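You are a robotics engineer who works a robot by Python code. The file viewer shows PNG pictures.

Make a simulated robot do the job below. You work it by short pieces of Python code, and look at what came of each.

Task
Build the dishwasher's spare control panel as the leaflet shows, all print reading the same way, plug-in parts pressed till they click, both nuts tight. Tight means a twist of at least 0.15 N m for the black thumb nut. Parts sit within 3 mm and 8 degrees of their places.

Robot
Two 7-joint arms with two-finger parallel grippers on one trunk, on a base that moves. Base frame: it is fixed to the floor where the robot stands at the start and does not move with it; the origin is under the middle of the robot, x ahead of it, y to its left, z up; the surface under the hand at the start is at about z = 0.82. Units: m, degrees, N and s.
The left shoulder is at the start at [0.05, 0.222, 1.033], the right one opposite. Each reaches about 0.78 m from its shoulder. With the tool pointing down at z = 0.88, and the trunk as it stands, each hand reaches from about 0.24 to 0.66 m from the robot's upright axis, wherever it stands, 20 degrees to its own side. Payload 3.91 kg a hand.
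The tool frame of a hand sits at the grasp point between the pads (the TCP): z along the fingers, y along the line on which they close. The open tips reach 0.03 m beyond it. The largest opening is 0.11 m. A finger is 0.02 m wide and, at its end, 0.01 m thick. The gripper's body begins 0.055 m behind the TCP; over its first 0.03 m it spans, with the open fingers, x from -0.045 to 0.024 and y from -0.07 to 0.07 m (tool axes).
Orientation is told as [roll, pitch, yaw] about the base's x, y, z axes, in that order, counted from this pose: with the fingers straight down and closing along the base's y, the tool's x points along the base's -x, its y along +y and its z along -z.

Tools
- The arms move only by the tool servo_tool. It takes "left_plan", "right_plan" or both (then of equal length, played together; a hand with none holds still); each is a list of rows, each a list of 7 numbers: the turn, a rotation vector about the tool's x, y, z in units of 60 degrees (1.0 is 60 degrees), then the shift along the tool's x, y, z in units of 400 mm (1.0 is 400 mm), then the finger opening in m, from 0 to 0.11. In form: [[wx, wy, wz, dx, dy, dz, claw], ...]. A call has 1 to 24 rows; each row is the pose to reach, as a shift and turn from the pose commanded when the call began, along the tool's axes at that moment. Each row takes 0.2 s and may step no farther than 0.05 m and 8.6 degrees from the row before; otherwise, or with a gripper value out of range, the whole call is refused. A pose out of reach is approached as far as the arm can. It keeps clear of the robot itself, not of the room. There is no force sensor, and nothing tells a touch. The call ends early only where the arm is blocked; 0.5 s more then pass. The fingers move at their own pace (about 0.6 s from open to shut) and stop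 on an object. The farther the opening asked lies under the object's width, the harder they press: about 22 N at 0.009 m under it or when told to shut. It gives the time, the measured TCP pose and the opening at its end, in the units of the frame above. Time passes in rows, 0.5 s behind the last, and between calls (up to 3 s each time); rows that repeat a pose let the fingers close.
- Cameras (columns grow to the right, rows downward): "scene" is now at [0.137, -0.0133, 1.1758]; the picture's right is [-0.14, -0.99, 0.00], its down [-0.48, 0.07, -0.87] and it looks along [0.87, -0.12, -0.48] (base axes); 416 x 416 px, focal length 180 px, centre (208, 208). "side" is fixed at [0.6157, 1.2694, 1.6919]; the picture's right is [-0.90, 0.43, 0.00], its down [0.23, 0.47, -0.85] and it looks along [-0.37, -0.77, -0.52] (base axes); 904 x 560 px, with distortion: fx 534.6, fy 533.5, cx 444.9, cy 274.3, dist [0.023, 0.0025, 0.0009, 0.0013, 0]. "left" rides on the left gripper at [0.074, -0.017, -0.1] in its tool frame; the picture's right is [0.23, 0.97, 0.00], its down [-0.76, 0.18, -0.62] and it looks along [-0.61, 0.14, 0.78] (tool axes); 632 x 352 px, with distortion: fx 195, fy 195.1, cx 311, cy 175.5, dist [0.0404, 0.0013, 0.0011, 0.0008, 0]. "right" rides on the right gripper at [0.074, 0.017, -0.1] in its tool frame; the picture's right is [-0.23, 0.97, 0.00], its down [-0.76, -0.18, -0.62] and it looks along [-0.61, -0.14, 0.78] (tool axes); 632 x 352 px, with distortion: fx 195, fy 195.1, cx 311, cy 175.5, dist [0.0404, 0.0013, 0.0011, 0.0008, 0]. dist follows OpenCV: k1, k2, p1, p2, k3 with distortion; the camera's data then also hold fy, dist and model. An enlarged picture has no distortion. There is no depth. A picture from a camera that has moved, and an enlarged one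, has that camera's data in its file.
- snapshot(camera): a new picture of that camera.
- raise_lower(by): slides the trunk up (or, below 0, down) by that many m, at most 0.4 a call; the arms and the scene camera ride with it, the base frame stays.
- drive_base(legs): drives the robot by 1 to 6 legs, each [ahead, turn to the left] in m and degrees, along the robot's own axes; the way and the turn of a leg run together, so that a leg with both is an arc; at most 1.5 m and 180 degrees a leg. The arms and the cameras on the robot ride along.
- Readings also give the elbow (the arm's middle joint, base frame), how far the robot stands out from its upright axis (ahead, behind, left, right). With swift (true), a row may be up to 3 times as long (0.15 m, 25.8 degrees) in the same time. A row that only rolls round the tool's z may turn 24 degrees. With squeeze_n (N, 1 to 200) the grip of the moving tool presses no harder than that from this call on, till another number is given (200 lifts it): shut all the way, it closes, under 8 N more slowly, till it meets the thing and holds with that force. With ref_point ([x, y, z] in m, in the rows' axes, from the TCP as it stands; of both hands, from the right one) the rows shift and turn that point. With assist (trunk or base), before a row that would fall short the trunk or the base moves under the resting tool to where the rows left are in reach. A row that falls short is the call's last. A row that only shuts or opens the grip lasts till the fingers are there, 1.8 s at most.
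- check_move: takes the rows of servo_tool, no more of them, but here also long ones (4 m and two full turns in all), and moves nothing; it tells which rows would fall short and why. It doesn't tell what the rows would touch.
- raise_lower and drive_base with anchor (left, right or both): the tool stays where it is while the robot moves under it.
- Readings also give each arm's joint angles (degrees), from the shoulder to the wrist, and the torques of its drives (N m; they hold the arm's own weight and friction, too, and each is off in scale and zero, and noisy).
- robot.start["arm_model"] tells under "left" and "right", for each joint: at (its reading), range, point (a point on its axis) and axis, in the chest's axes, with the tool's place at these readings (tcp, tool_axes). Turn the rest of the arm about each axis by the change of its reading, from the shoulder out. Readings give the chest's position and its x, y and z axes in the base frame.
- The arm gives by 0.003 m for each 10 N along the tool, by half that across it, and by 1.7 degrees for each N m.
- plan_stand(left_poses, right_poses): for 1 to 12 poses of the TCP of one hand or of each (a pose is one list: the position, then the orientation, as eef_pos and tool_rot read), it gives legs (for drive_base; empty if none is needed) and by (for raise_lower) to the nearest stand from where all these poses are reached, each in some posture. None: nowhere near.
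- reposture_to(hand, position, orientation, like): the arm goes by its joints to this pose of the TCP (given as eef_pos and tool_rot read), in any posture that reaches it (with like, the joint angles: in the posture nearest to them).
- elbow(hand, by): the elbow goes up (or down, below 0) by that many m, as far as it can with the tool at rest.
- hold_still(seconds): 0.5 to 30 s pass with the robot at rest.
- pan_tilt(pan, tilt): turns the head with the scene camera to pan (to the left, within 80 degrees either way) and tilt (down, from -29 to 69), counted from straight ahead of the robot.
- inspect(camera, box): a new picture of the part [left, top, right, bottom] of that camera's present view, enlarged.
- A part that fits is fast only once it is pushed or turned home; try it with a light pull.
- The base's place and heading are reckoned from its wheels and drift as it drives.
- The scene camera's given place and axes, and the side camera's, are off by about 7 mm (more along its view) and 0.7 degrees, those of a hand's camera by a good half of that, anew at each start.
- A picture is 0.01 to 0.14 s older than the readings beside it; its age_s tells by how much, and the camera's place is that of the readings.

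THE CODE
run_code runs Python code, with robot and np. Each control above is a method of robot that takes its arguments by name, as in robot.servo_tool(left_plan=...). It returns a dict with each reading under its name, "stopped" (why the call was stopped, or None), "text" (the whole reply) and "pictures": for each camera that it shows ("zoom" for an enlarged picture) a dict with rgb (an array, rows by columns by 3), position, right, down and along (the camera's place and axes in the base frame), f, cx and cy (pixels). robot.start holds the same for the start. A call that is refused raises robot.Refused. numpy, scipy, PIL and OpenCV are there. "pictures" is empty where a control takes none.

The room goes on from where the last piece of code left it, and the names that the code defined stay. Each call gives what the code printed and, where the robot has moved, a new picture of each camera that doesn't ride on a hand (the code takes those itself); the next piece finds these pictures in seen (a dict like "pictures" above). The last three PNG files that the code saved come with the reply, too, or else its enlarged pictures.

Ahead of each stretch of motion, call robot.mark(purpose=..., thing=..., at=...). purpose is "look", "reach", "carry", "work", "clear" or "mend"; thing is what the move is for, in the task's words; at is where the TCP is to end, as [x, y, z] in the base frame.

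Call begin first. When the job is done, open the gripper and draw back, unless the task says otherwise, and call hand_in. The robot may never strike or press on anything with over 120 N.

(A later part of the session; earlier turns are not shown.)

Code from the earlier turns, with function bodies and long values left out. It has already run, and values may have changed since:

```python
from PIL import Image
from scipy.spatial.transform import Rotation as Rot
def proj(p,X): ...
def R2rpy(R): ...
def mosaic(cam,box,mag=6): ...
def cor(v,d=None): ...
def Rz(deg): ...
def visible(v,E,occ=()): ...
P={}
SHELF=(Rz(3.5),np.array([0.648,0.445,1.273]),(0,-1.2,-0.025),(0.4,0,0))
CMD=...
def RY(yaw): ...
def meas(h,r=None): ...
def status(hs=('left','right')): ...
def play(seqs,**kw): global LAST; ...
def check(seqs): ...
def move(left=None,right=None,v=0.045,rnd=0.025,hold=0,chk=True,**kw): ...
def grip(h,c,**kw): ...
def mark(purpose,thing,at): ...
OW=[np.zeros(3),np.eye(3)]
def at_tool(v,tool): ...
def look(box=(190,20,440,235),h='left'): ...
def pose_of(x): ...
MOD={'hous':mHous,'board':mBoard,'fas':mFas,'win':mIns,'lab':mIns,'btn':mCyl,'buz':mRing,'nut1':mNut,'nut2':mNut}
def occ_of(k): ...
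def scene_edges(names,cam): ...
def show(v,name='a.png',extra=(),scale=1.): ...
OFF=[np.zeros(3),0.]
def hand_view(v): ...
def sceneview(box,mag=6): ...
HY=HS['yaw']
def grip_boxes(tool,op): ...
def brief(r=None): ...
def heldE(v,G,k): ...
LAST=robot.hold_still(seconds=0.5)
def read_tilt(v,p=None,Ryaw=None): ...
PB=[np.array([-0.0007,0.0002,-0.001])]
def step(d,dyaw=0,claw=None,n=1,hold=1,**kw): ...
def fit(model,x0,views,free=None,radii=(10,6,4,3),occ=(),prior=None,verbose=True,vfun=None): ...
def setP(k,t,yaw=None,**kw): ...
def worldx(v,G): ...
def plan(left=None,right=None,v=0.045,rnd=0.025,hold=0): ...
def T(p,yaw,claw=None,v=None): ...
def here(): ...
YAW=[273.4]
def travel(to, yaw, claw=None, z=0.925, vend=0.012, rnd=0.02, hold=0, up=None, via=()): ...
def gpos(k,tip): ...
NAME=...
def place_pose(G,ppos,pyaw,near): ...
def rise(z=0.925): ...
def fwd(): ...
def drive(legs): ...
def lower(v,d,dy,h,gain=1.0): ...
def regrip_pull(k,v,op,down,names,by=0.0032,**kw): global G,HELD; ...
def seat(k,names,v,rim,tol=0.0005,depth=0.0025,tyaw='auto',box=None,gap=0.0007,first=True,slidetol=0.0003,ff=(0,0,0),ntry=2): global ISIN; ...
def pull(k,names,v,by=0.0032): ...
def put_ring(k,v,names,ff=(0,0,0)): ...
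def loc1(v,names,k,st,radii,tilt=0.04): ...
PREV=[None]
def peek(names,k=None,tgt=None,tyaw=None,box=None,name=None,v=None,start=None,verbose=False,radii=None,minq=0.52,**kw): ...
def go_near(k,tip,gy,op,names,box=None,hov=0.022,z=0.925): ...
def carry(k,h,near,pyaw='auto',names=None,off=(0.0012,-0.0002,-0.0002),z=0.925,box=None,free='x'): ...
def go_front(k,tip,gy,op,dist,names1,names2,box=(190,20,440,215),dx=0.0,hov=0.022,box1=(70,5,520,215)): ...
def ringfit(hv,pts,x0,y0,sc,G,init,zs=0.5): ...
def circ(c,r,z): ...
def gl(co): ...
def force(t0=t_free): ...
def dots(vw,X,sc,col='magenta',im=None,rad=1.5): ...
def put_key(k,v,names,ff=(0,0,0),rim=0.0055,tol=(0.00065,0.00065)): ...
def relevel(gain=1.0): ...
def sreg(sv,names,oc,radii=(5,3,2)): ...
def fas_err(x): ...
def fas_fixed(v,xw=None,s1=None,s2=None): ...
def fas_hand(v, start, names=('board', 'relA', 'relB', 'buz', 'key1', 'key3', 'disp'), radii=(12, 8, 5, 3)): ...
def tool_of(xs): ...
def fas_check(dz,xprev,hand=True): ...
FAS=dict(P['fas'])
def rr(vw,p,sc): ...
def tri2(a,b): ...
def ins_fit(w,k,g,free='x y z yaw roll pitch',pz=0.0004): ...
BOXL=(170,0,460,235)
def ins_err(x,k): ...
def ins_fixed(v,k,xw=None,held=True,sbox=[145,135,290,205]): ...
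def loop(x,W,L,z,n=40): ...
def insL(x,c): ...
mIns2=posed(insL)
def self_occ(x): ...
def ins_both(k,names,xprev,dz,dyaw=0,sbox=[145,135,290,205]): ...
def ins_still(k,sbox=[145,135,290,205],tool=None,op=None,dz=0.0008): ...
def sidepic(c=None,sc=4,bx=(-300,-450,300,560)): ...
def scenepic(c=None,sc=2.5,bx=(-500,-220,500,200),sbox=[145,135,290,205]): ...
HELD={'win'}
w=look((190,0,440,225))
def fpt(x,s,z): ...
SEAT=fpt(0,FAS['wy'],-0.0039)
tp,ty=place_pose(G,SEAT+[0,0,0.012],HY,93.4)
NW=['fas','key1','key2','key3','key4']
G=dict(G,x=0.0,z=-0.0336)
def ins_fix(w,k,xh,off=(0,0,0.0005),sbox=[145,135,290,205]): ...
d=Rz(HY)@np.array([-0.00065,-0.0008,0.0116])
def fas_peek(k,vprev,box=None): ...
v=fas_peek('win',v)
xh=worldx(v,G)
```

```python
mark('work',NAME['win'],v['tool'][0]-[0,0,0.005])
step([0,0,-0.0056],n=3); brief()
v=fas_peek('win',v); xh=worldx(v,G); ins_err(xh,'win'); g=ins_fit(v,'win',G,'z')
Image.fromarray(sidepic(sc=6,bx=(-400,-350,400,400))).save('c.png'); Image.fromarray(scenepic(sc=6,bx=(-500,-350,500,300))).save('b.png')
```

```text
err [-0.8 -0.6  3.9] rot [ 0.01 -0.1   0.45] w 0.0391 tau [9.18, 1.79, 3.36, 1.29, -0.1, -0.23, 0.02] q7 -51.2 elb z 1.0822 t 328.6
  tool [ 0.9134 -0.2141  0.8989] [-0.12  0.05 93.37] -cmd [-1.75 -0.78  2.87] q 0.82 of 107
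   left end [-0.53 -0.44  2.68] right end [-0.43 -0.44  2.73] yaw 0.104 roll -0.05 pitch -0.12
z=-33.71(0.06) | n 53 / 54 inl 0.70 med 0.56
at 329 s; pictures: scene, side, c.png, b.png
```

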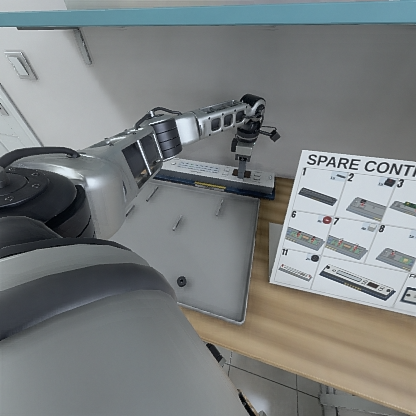

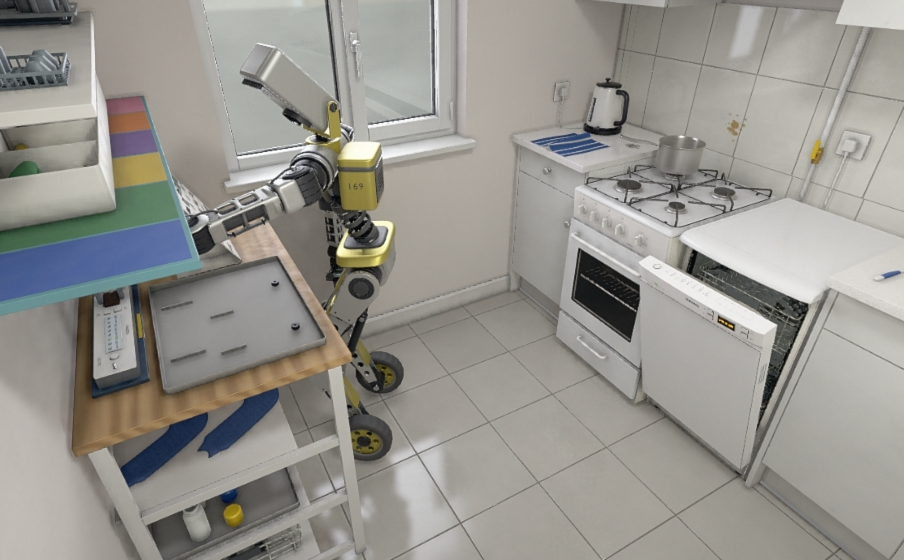

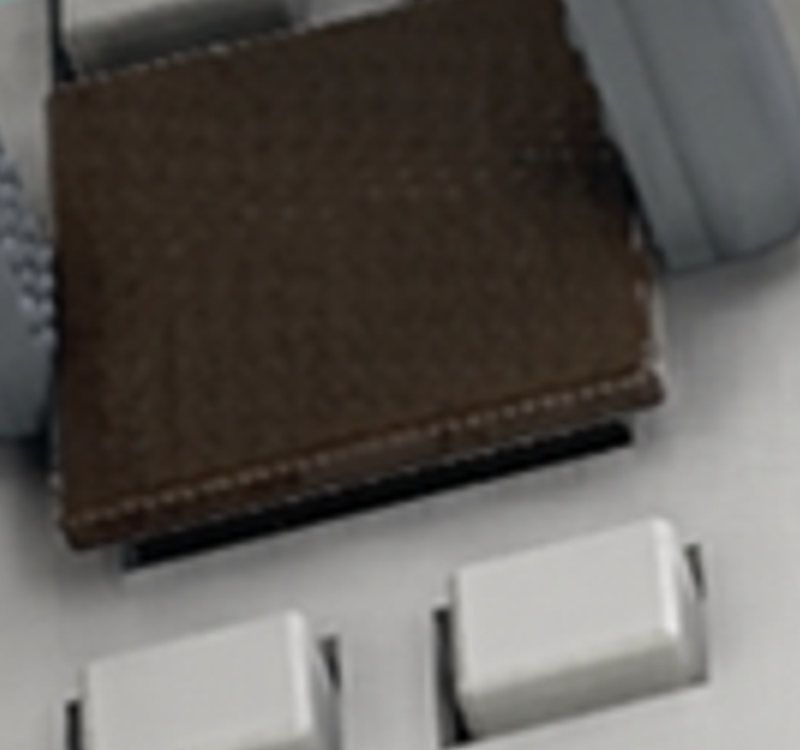

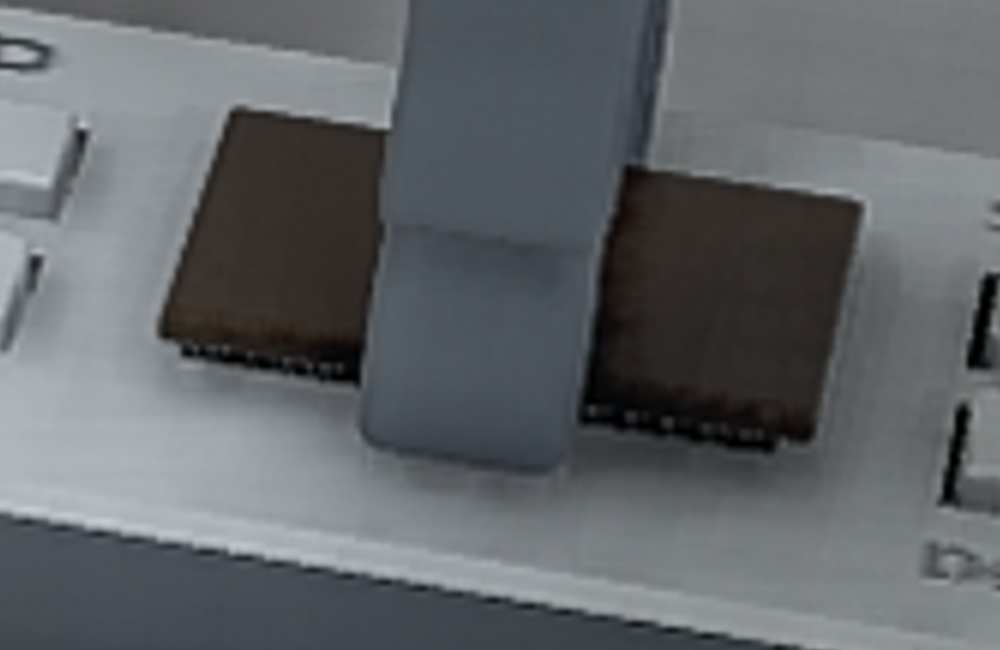

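```python
p_,Rc=CMD['left']; D=OW[1].T@Rz(HY)@np.array([0.0007,0.0007,0])
play({'left':[(p_+D*0.5+[0,0,0.0008],Rc,0.),(p_+D+[0,0,0.0008],Rc,0.),(p_+D+[0,0,0.0008],Rc,0.),(p_+D-[0,0,0.0005],Rc,0.),(p_+D-[0,0,0.0005],Rc,0.)]}); brief()
v=fas_peek('win',v); xh=worldx(v,G); ins_err(xh,'win')
Image.fromarray(sidepic(sc=6,bx=(-400,-350,400,400))).save('c.png'); Image.fromarray(scenepic(sc=6,bx=(-500,-350,500,300))).save('b.png')
```

```text
err [-1.2  0.3  2.9] rot [ 0.21 -0.09  0.44] w 0.0391 tau [9.67, 1.67, 3.43, 1.21, -0.02, 0.03, -0.04] q7 -51.5 elb z 1.0839 t 329.7
  tool [ 0.914  -0.213   0.8973] [-0.12 -0.15 93.35] -cmd [-1.77 -0.34  1.82] q 0.83 of 111
   left end [0.18 0.81 1.24] right end [0.27 0.81 1.08] yaw 0.087 roll 0.15 pitch -0.12
at 330 s; pictures: scene, side, c.png, b.png
```

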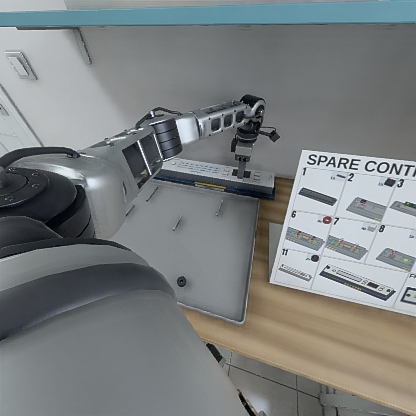

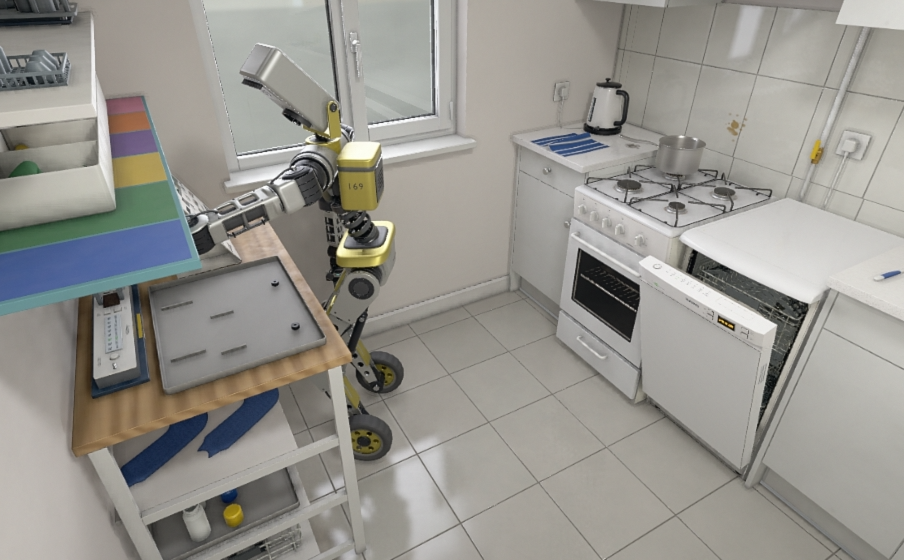

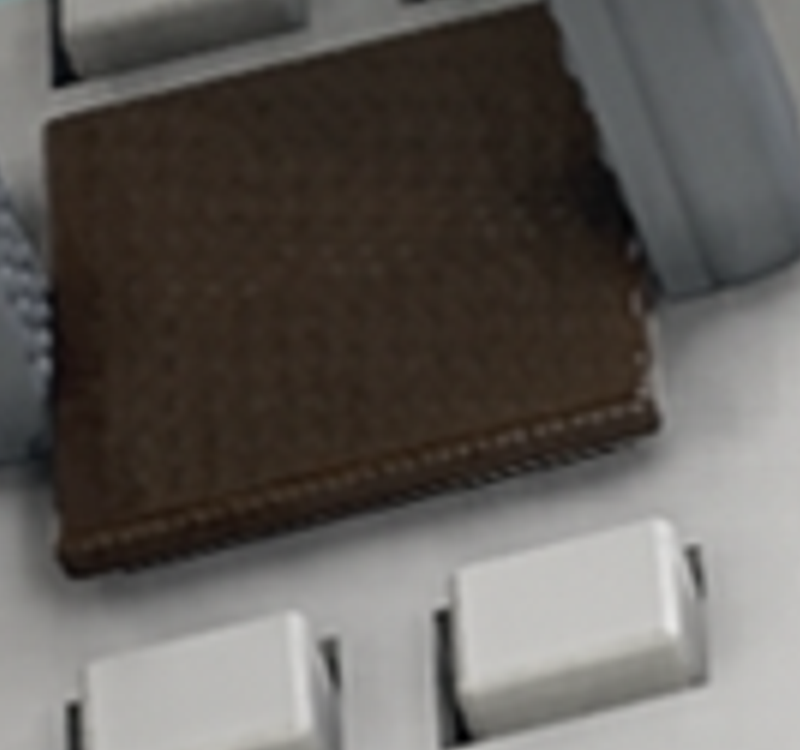

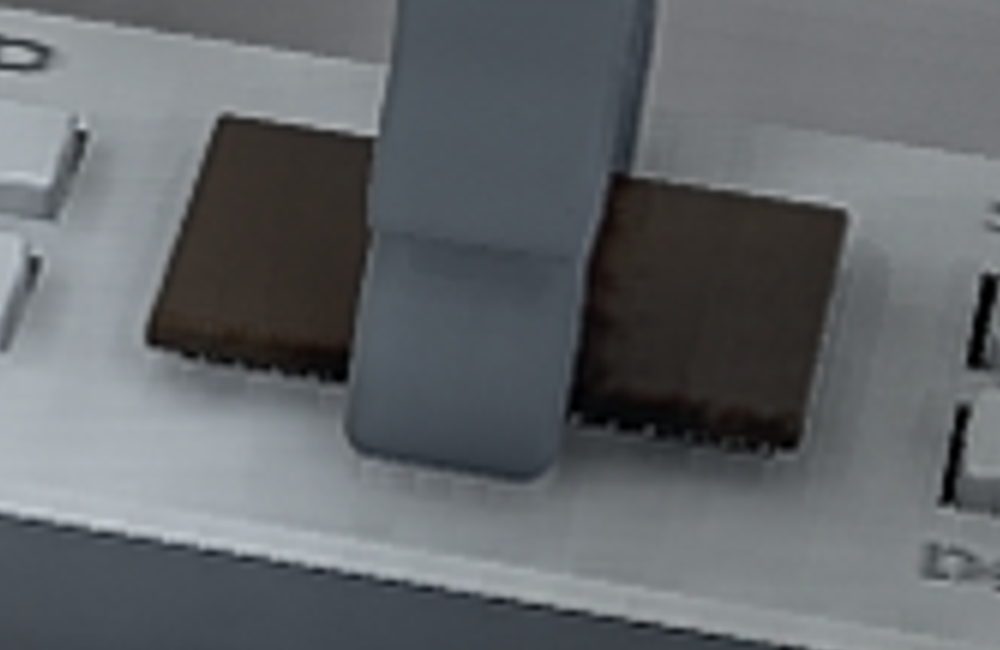

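```python
step([0,-0.0003,0.0012],claw=0.046,hold=1); HELD=set(); setP('win',SEAT,HY)
mark('work',NAME['win'],[SEAT[0],SEAT[1],0.900])
step([0,0,0.0085],n=2,hold=0); grip('left',0.0); brief(); t_free=np.array(LAST['left_joint torques']); z_a=meas('left')[0][2]
A1=sidepic(sc=6,bx=(-400,-350,400,400))
step([0,0,-0.004-0.0175],n=5); brief(); print(force(t_free),'sank',meas('left')[0][2]-z_a)
B1=sidepic(sc=6,bx=(-400,-350,400,400)); Image.fromarray(np.hstack([A1,B1])).save('c.png')
v=fas_peek(None,v); print('top at',v['tool'][0][2]-0.0305)
```

```text
err [0.3 0.4 1.6] rot [ 0.11 -0.09  0.45] w 0.0001 tau [10.49, 2.29, 3.96, 1.56, -0.06, -0.03, 0.01] q7 -51.4 elb z 1.0899 t 332.0
err [ 0.2  0.1 18.9] rot [-0.26 -0.72  0.45] w 0.0001 tau [-0.26, -1.3, -1.52, -0.32, 0.24, -0.7, 0.0] q7 -51.9 elb z 1.0863 t 333.3
[  5.5  -1.8 -24.5] sank -0.0041999999999999815
  tool [ 0.9143 -0.213   0.9   ] [-0.69  0.29 93.42] -cmd [-1.44 -0.11 16.31] q 0.49 of 96
top at 0.8695356685426495
at 333 s; pictures: scene, side, c.png
```

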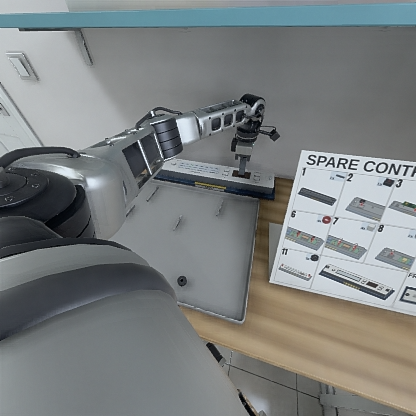

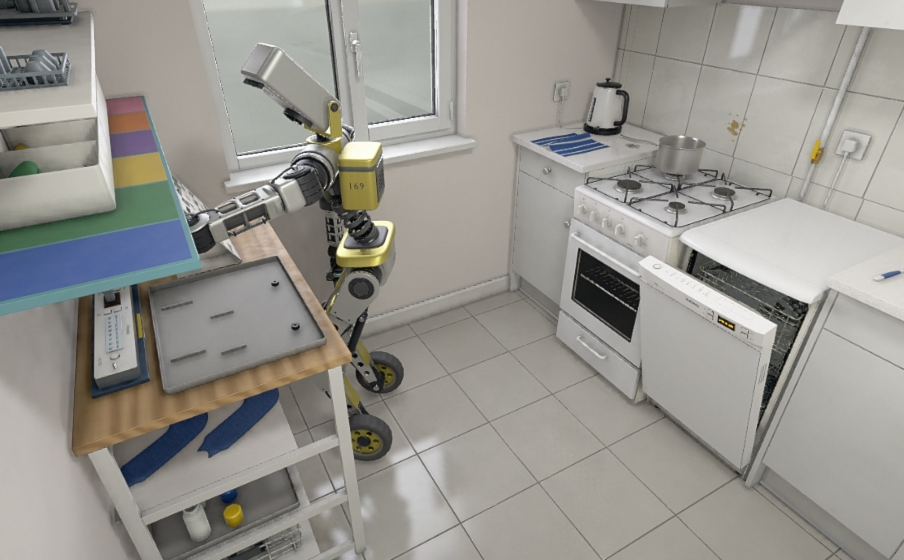

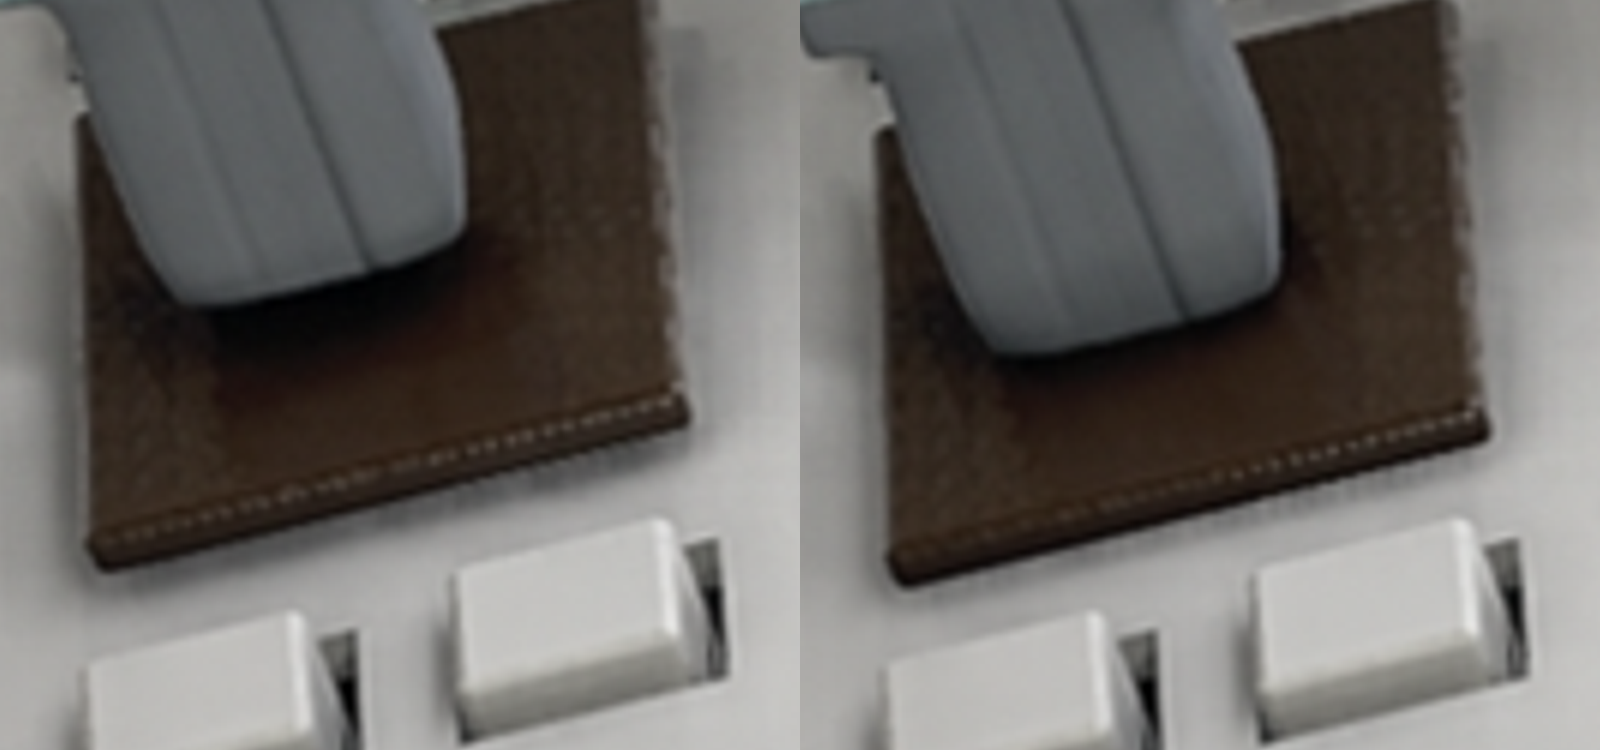

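```python
def fas_now(tool=None,op=0.0,x0=None):
    hb=([] if tool is None else grip_boxes(tool,op)+[(tool[1],tool[0],(-.05,-.075,-.25),(.1,.075,-.055))])+[SHELF]
    st=[b_ for j in ('fas','lab','win','btn','key1','key2','key3','key4','nut1','nut2') if j not in HELD for b_ in occ_of(j)]
    s1=sceneview([145,135,290,205]); s2=cor(mosaic('side',[75,275,165,400]))
    def vf(x,i,v):
        w=dict(v); p='ab'[i]; R=Rot.from_euler('xyz',[x['roll'+p],x['pitch'+p],x['yaw'+p]],degrees=True).as_matrix()
        for k in('right','down','along'): w[k]=R@v[k]
        return w
    return s1,s2,hb,st
s1,s2,hb,st=fas_now(v['tool'])
im=dots(s1,scene_edges(['fas'],s1['position'])[:,:3],1.8,'cyan',rad=0.7); dots(s1,scene_edges(['hous'],s1['position'])[:,:3],1.8,'magenta',im,rad=0.7).save('b.png')
im=dots(s2,scene_edges(['fas'],s2['position'])[:,:3],1.4,'cyan',rad=0.7); dots(s2,scene_edges(['hous'],s2['position'])[:,:3],1.4,'magenta',im,rad=0.7).save('c.png')
dots(v,scene_edges(['fas'],v['position'])[:,:3],0.7).save('a.png')
```

```text
at 333 s; pictures: b.png, c.png, a.png
```

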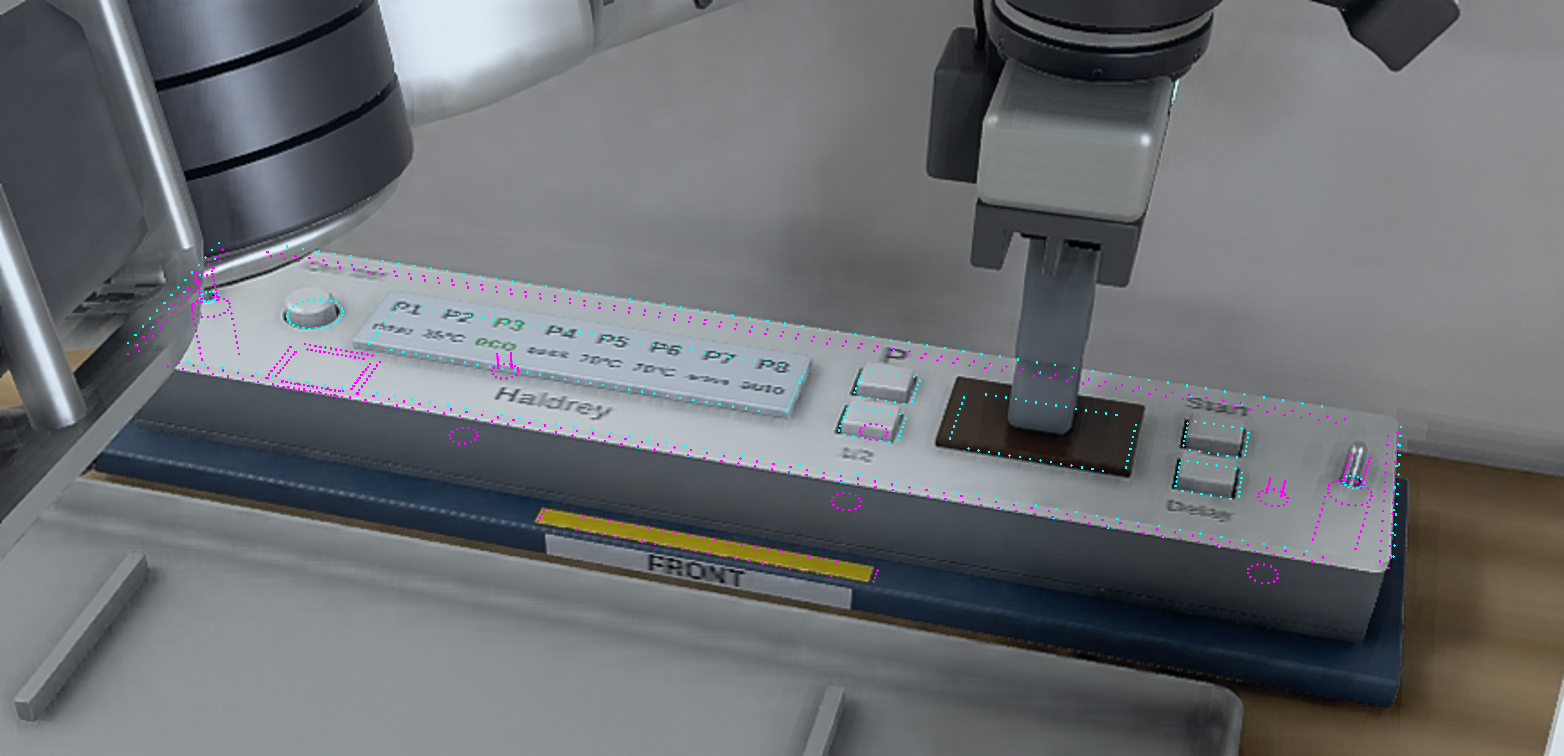

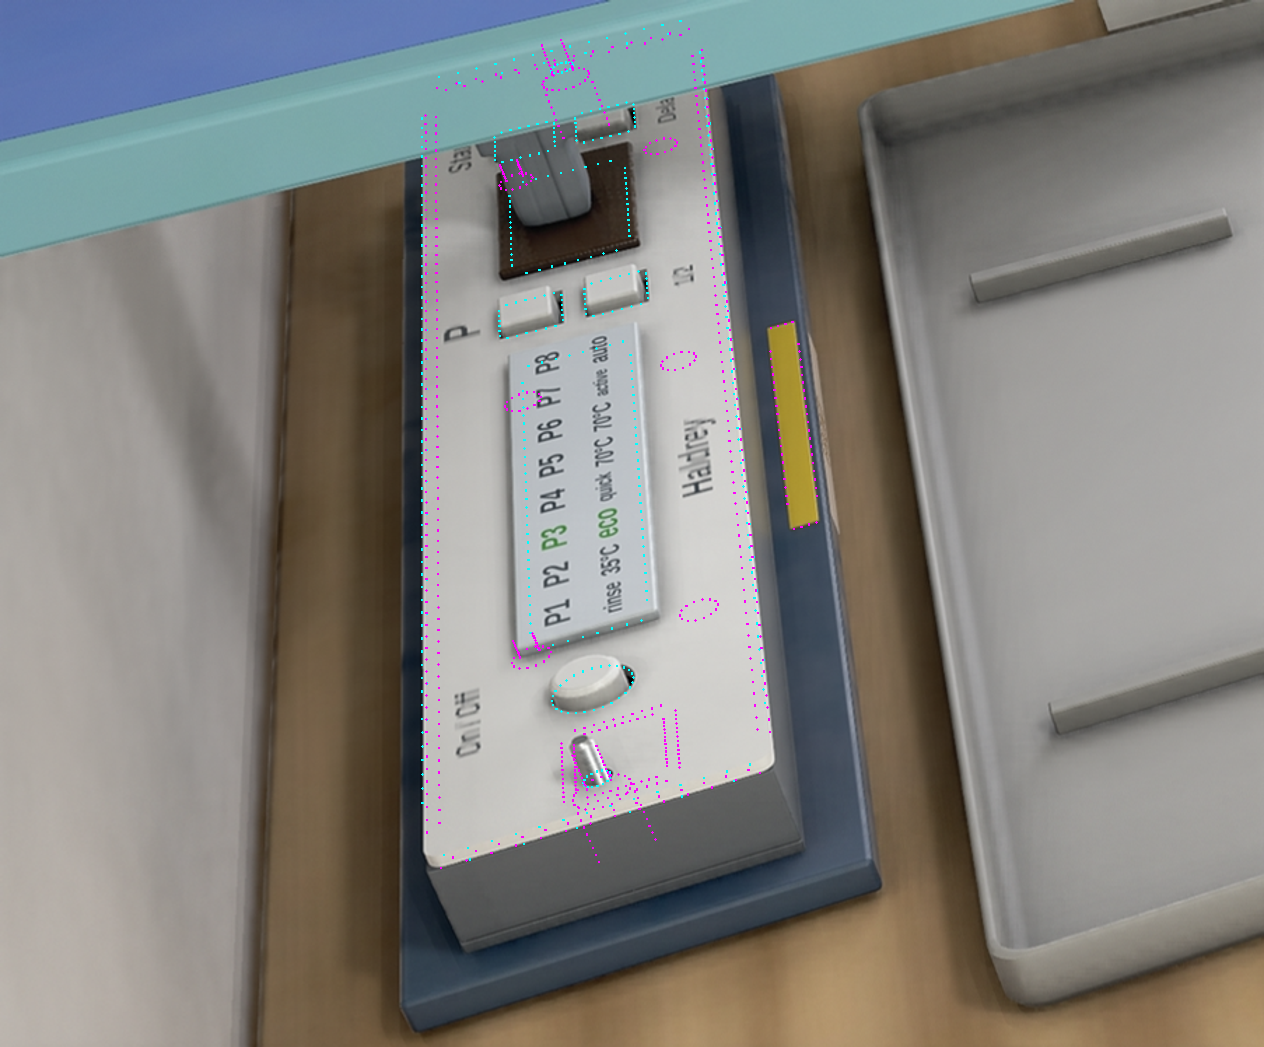

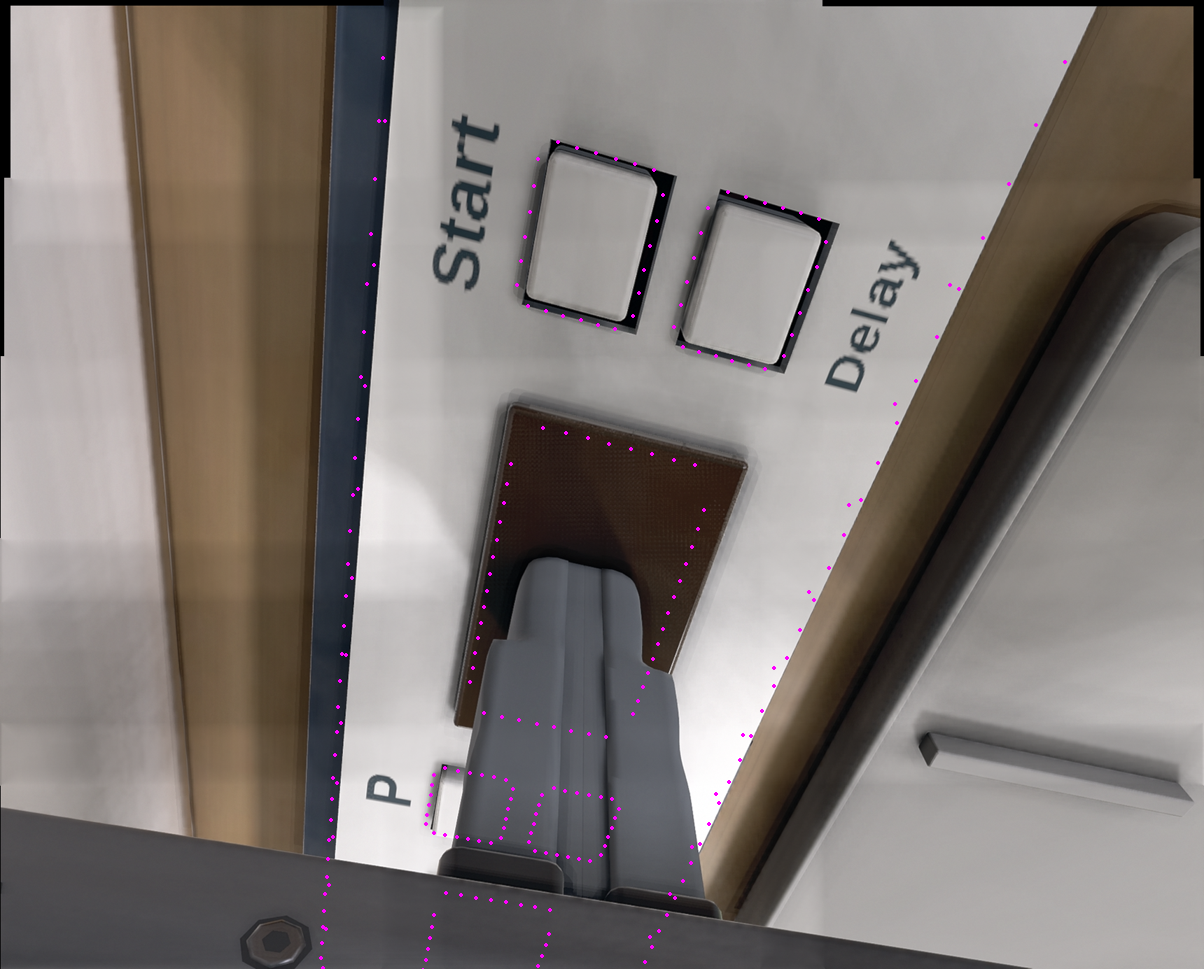

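```python
step([-0.0009,0,0.017+0.002],n=3,hold=0); grip('left',0.047); step([0,0,-0.002-0.0034],n=2,hold=0); grip('left',0.0); brief()
A1,A2=sidepic(sc=4,bx=(-350,-250,400,450)),scenepic(sc=3,bx=(-500,-220,600,260)); z_a=meas('left')[0][2]
step([0,0,0.0038],n=2); brief(); print('rose',meas('left')[0][2]-z_a)
B1,B2=sidepic(sc=4,bx=(-350,-250,400,450)),scenepic(sc=3,bx=(-500,-220,600,260))
Image.fromarray(np.hstack([A1,B1])).save('a.png'); Image.fromarray(np.vstack([A2,B2])).save('b.png')
```

```text
err [-0.5  0.3  0.6] rot [ 0.11 -0.09  0.35] w 0.039 tau [10.51, 2.96, 3.78, 1.85, -0.06, -0.09, 0.03] q7 -51.1 elb z 1.0852 t 336.5
err [-1.3  0.5  1.6] rot [-0.09 -0.11  0.35] w 0.039 tau [11.29, 3.02, 4.25, 1.73, -0.13, 0.17, -0.03] q7 -51.1 elb z 1.0872 t 337.2
rose 0.0048000000000000265
at 337 s; pictures: scene, side, a.png, b.png
```

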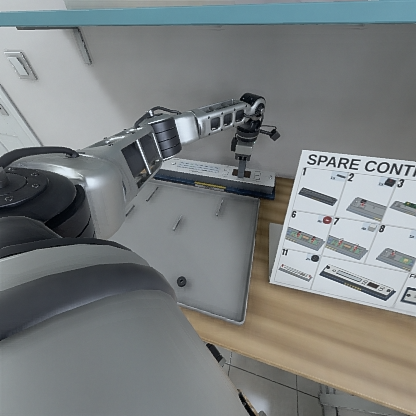

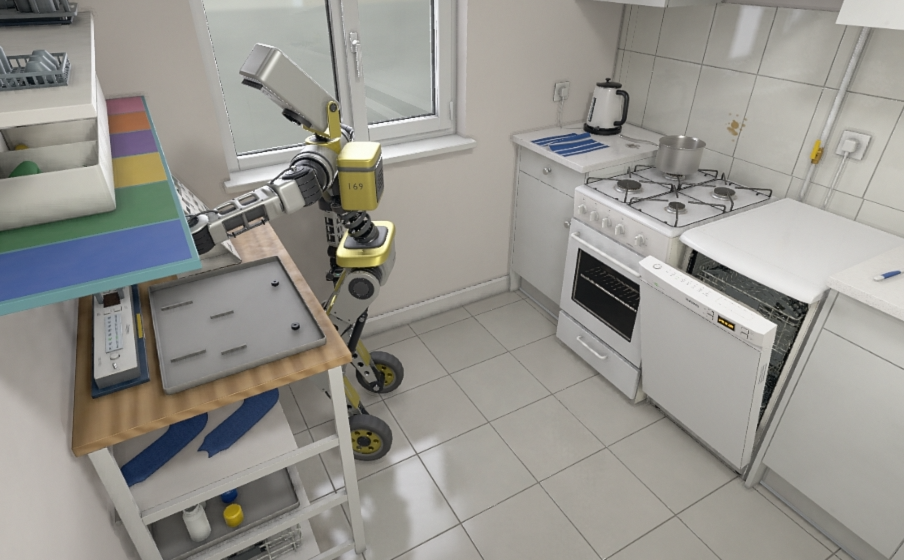

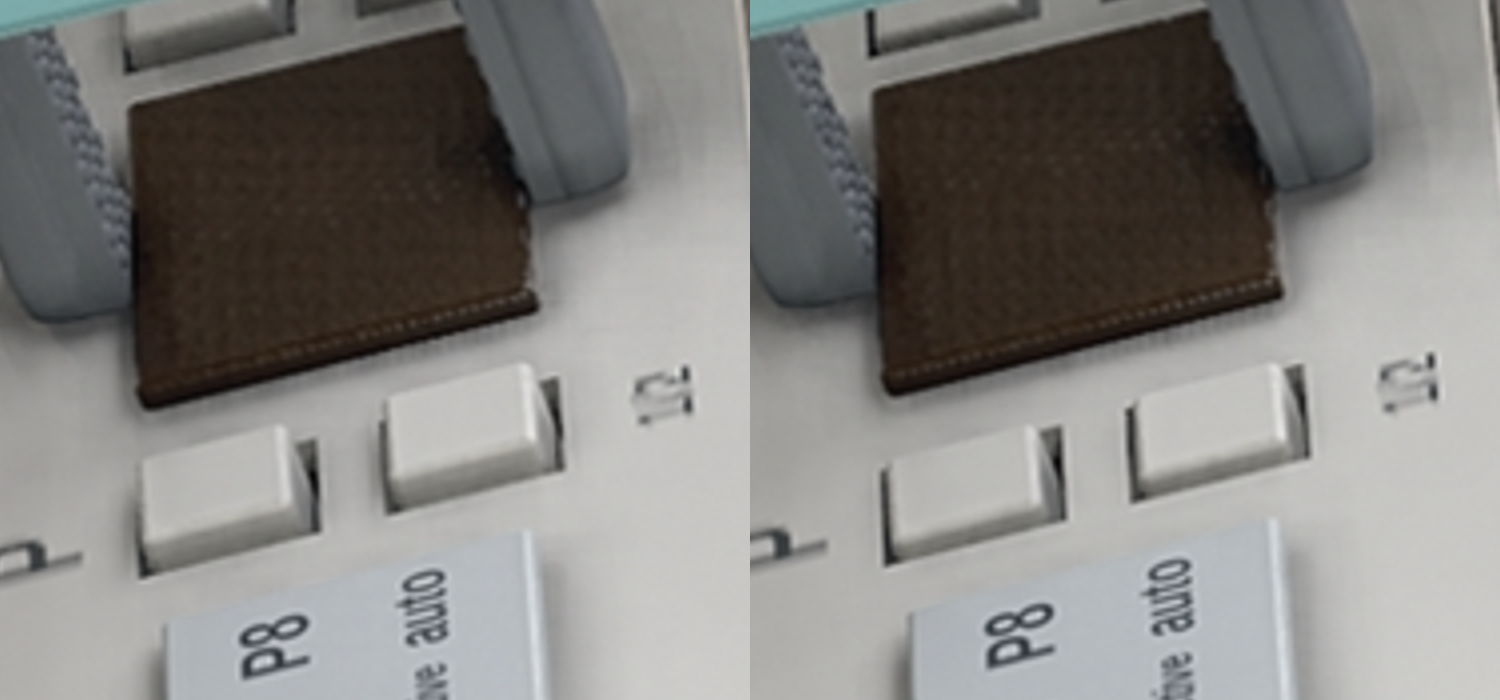

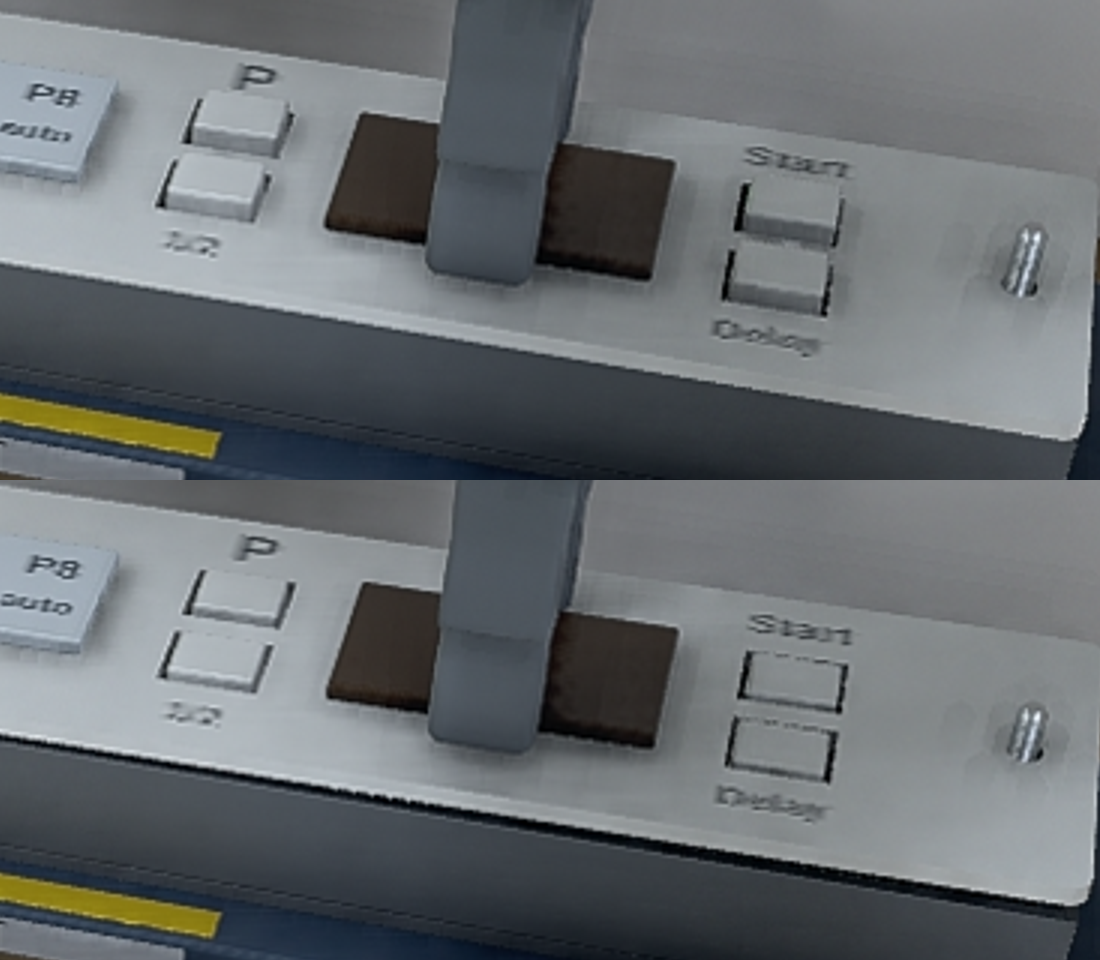

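```python
step([0,0,-0.0038],n=2,hold=0); mark('clear',NAME['win'],[SEAT[0],SEAT[1],0.925]); grip('left',0.047); HELD=set(); brief()
P['win'].update(z=SEAT[2]+0.0003)
OFF[:]=[np.array([0.0,0.0,0.0]),0.]
gp=gpos('nut1',0.0035); p_,_=here()
for gy in (93.4,140):
    wps=[T([p_[0],p_[1],0.92],93.4),T([0.70,0.03,0.92],(93.4+gy)/2),T([gp[0]+0.02,gp[1]+0.005,0.905],gy),T(gp+[0,0,0.02],gy),T(gp,gy)]
    sq=plan(wps); print(gy,check(sq))
a_=robot.snapshot(camera='left'); print([k for k in a_ if k!='pictures']); print(a_['text'][:600])
```

```text
err [-0.8  0.6  1.7] rot [ 0.31 -0.08  0.24] w 0.0467 tau [10.04, 2.22, 3.96, 1.38, -0.02, -0.02, 0.04] q7 -51.2 elb z 1.0827 t 338.4
93.4 True
140 True
['stopped', 'text', 'taken']
taken
at 338 s; pictures: scene, side
```

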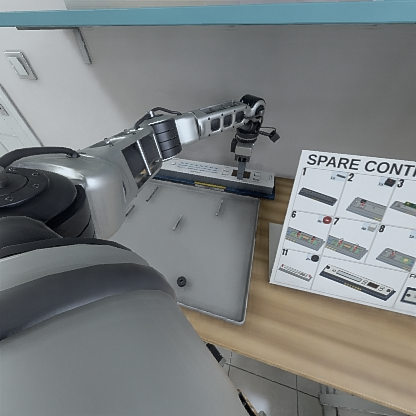

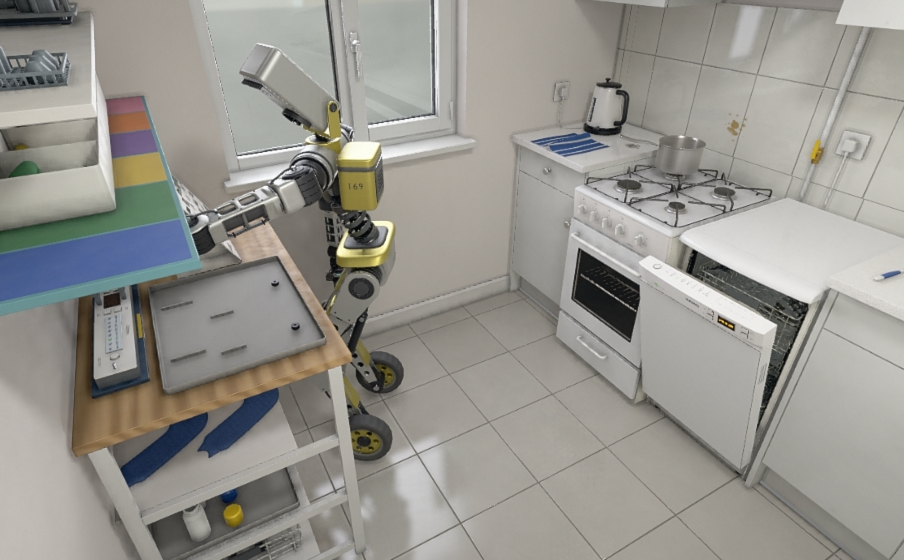

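```python
mark('reach',NAME['nut1'],gp+[0,0,0.02]); p_,_=here(); OFF[:]=[np.array([0.0,0.0005,0.001]),0.]
move(left=[T([p_[0],p_[1],0.92],93.4),T([0.70,0.02,0.92],115,0.032),T([gp[0]+0.015,gp[1]+0.002,0.905],136),T(gp+[0,0,0.02],136,None,0.012)],rnd=0.02); YAW[0]=136; brief(); status(); PREV[0]=None
v=look(BOXL); print(v['meas'][0],v['camtool'][0],v['cmd'][0],PB)
st_=read_tilt(v,(v['meas'][0]+v['camtool'][0])/2+[0,0,-0.0005]); v.update(at_tool(v,st_))
x=fit(MOD['nut1'],P['nut1'],[v],free='x y',radii=(30,20,12,8,5,3)); dots(v,MOD['nut1'](x,v['position'])[:,:3],0.7).save('a.png')
```

```text
err [-3.5 -0.7  0.3] rot [-0.14 -0.29  0.16] w 0.032 tau [-1.95, 10.17, 1.35, 0.12, -0.01, 0.06, -0.02] q7 -21.1 elb z 1.3395 t 342.6
left pos [0.4803 0.0796 0.877 ] rpy [-0.1, 0.3, 136.3] err mm [-3.5 -0.7  0.3] rot [-0.14 -0.29  0.16] w 0.032 elbow [0.3906, 0.099, 1.3395] q [23.3, 142.5, -98.2, 140.4, -91.0, 17.9, -21.1]
right pos [ 0.1819 -0.6926  0.4101] rpy [-0.1, 0.2, -118.4] err mm [ 0.5 -0.1  0. ] rot [ 0.22 -0.01  0.  ] w 0.0305 elbow [0.1783, -0.6779, 0.8879] q [22.1, 31.3, -126.4, 38.7, -128.0, 1.3, -21.5]
t 342.6 base [0.2297, -0.2907, -28.5] chest [0.2266, -0.2914, 1.1371] stopped None
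[0.4843 0.0721 0.8775] [0.4852 0.072  0.8768] [0.4878 0.0728 0.8772] [array([-0.0004,  0.0006, -0.0019])]
x=485.12(0.04) y=72.16(0.03) | n 79 / 82 inl 0.72 med 0.85
at 343 s; pictures: scene, side, a.png
```

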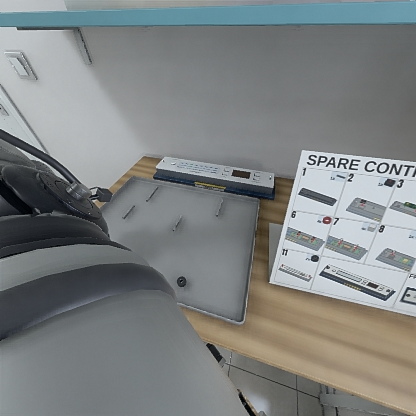

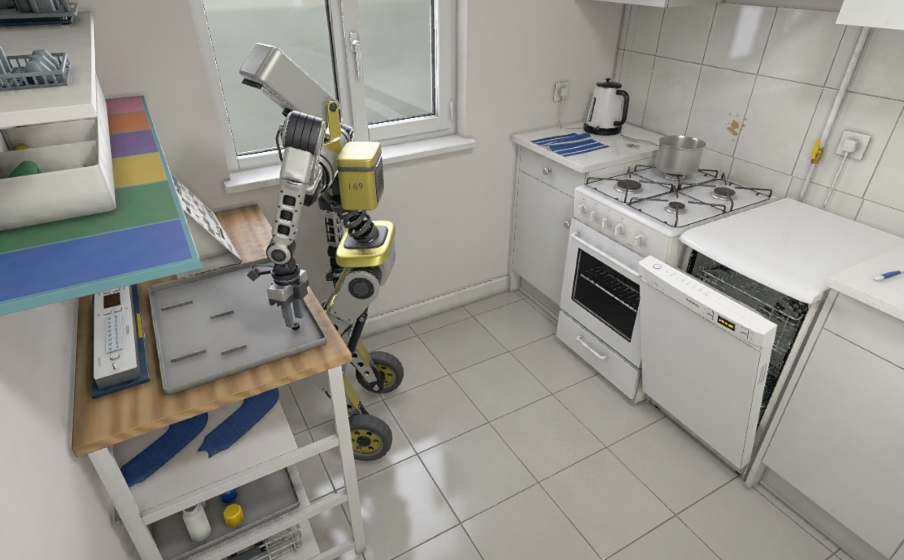

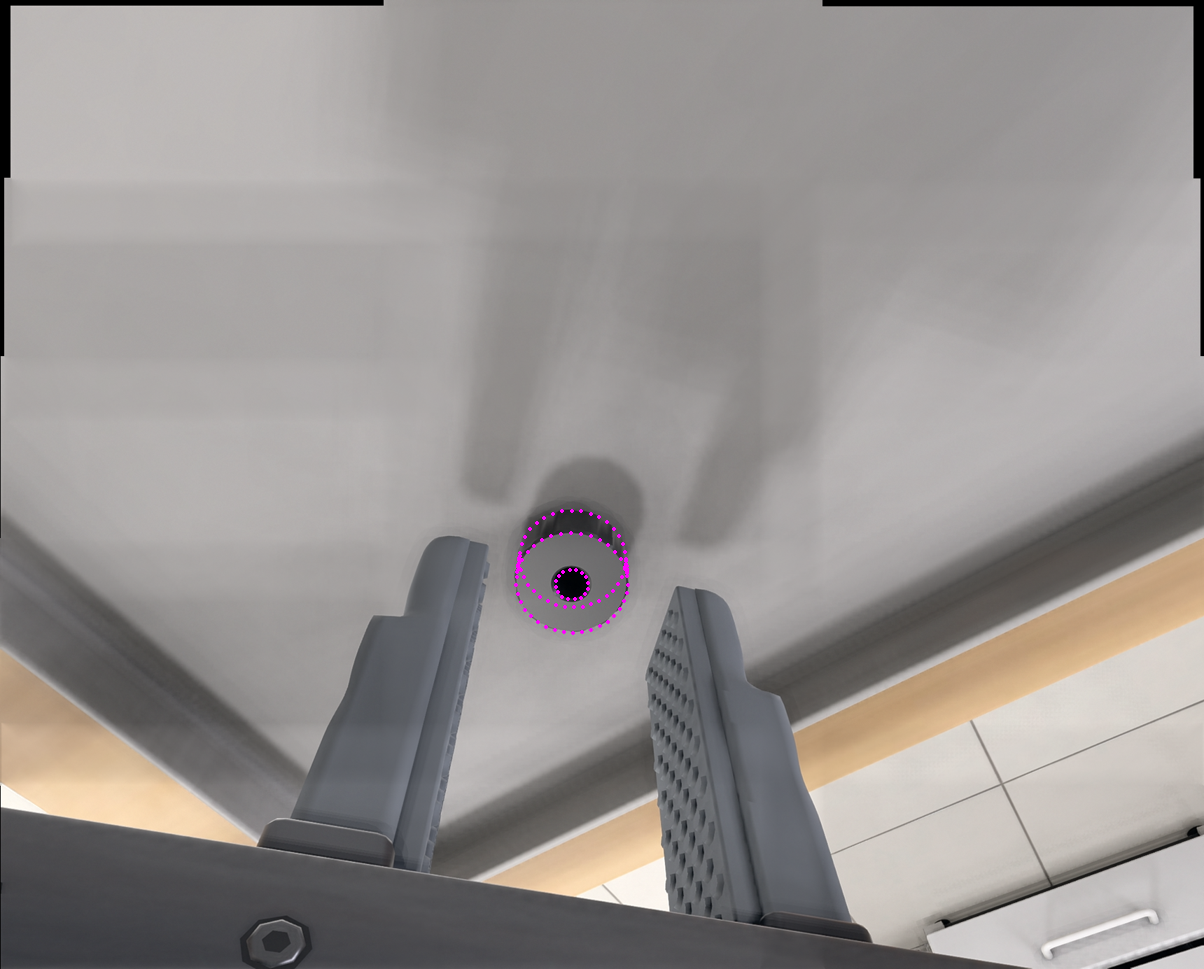

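```python
x=fit(MOD['nut1'],x,[v],free='x y r ri',radii=(5,3,2)); x2=fit(MOD['nut1'],dict(x,r=0.011),[v],free='x y z',radii=(5,3,2))
c=proj(v,np.array([[x['x'],x['y'],0.831]]))[0].astype(int); cr=v['rgb'][c[1]-130:c[1]+130,c[0]-130:c[0]+130]
Image.fromarray((255*(cr/255.)**0.6).astype(np.uint8)).resize((1040,1040),Image.BICUBIC).save('a.png')
s2=cor(mosaic('side',[275,305,315,340])); c=proj(s2,np.array([[x['x'],x['y'],0.831]]))[0].astype(int); cr=s2['rgb'][c[1]-90:c[1]+50,c[0]-70:c[0]+70]
Image.fromarray((255*(cr/255.)**0.6).astype(np.uint8)).resize((980,980),Image.BICUBIC).save('b.png')
x3=fit(MOD['nut1'],P['nut1'],[s2],free='x y r H',radii=(4,3,2))
```

```text
x=485.15(0.04) y=72.15(0.03) r=10.60(0.03) ri=3.13(0.06) | n 76 / 82 inl 0.83 med 0.69
x=482.94(0.14) y=73.54(0.10) z=818.24(0.33) | n 72 / 82 inl 0.85 med 0.48
x=487.72(0.10) y=71.32(0.36) r=10.70(0.11) H=12.46(0.28) | n 60 / 84 inl 0.90 med 0.32
at 343 s; pictures: a.png, b.png
```

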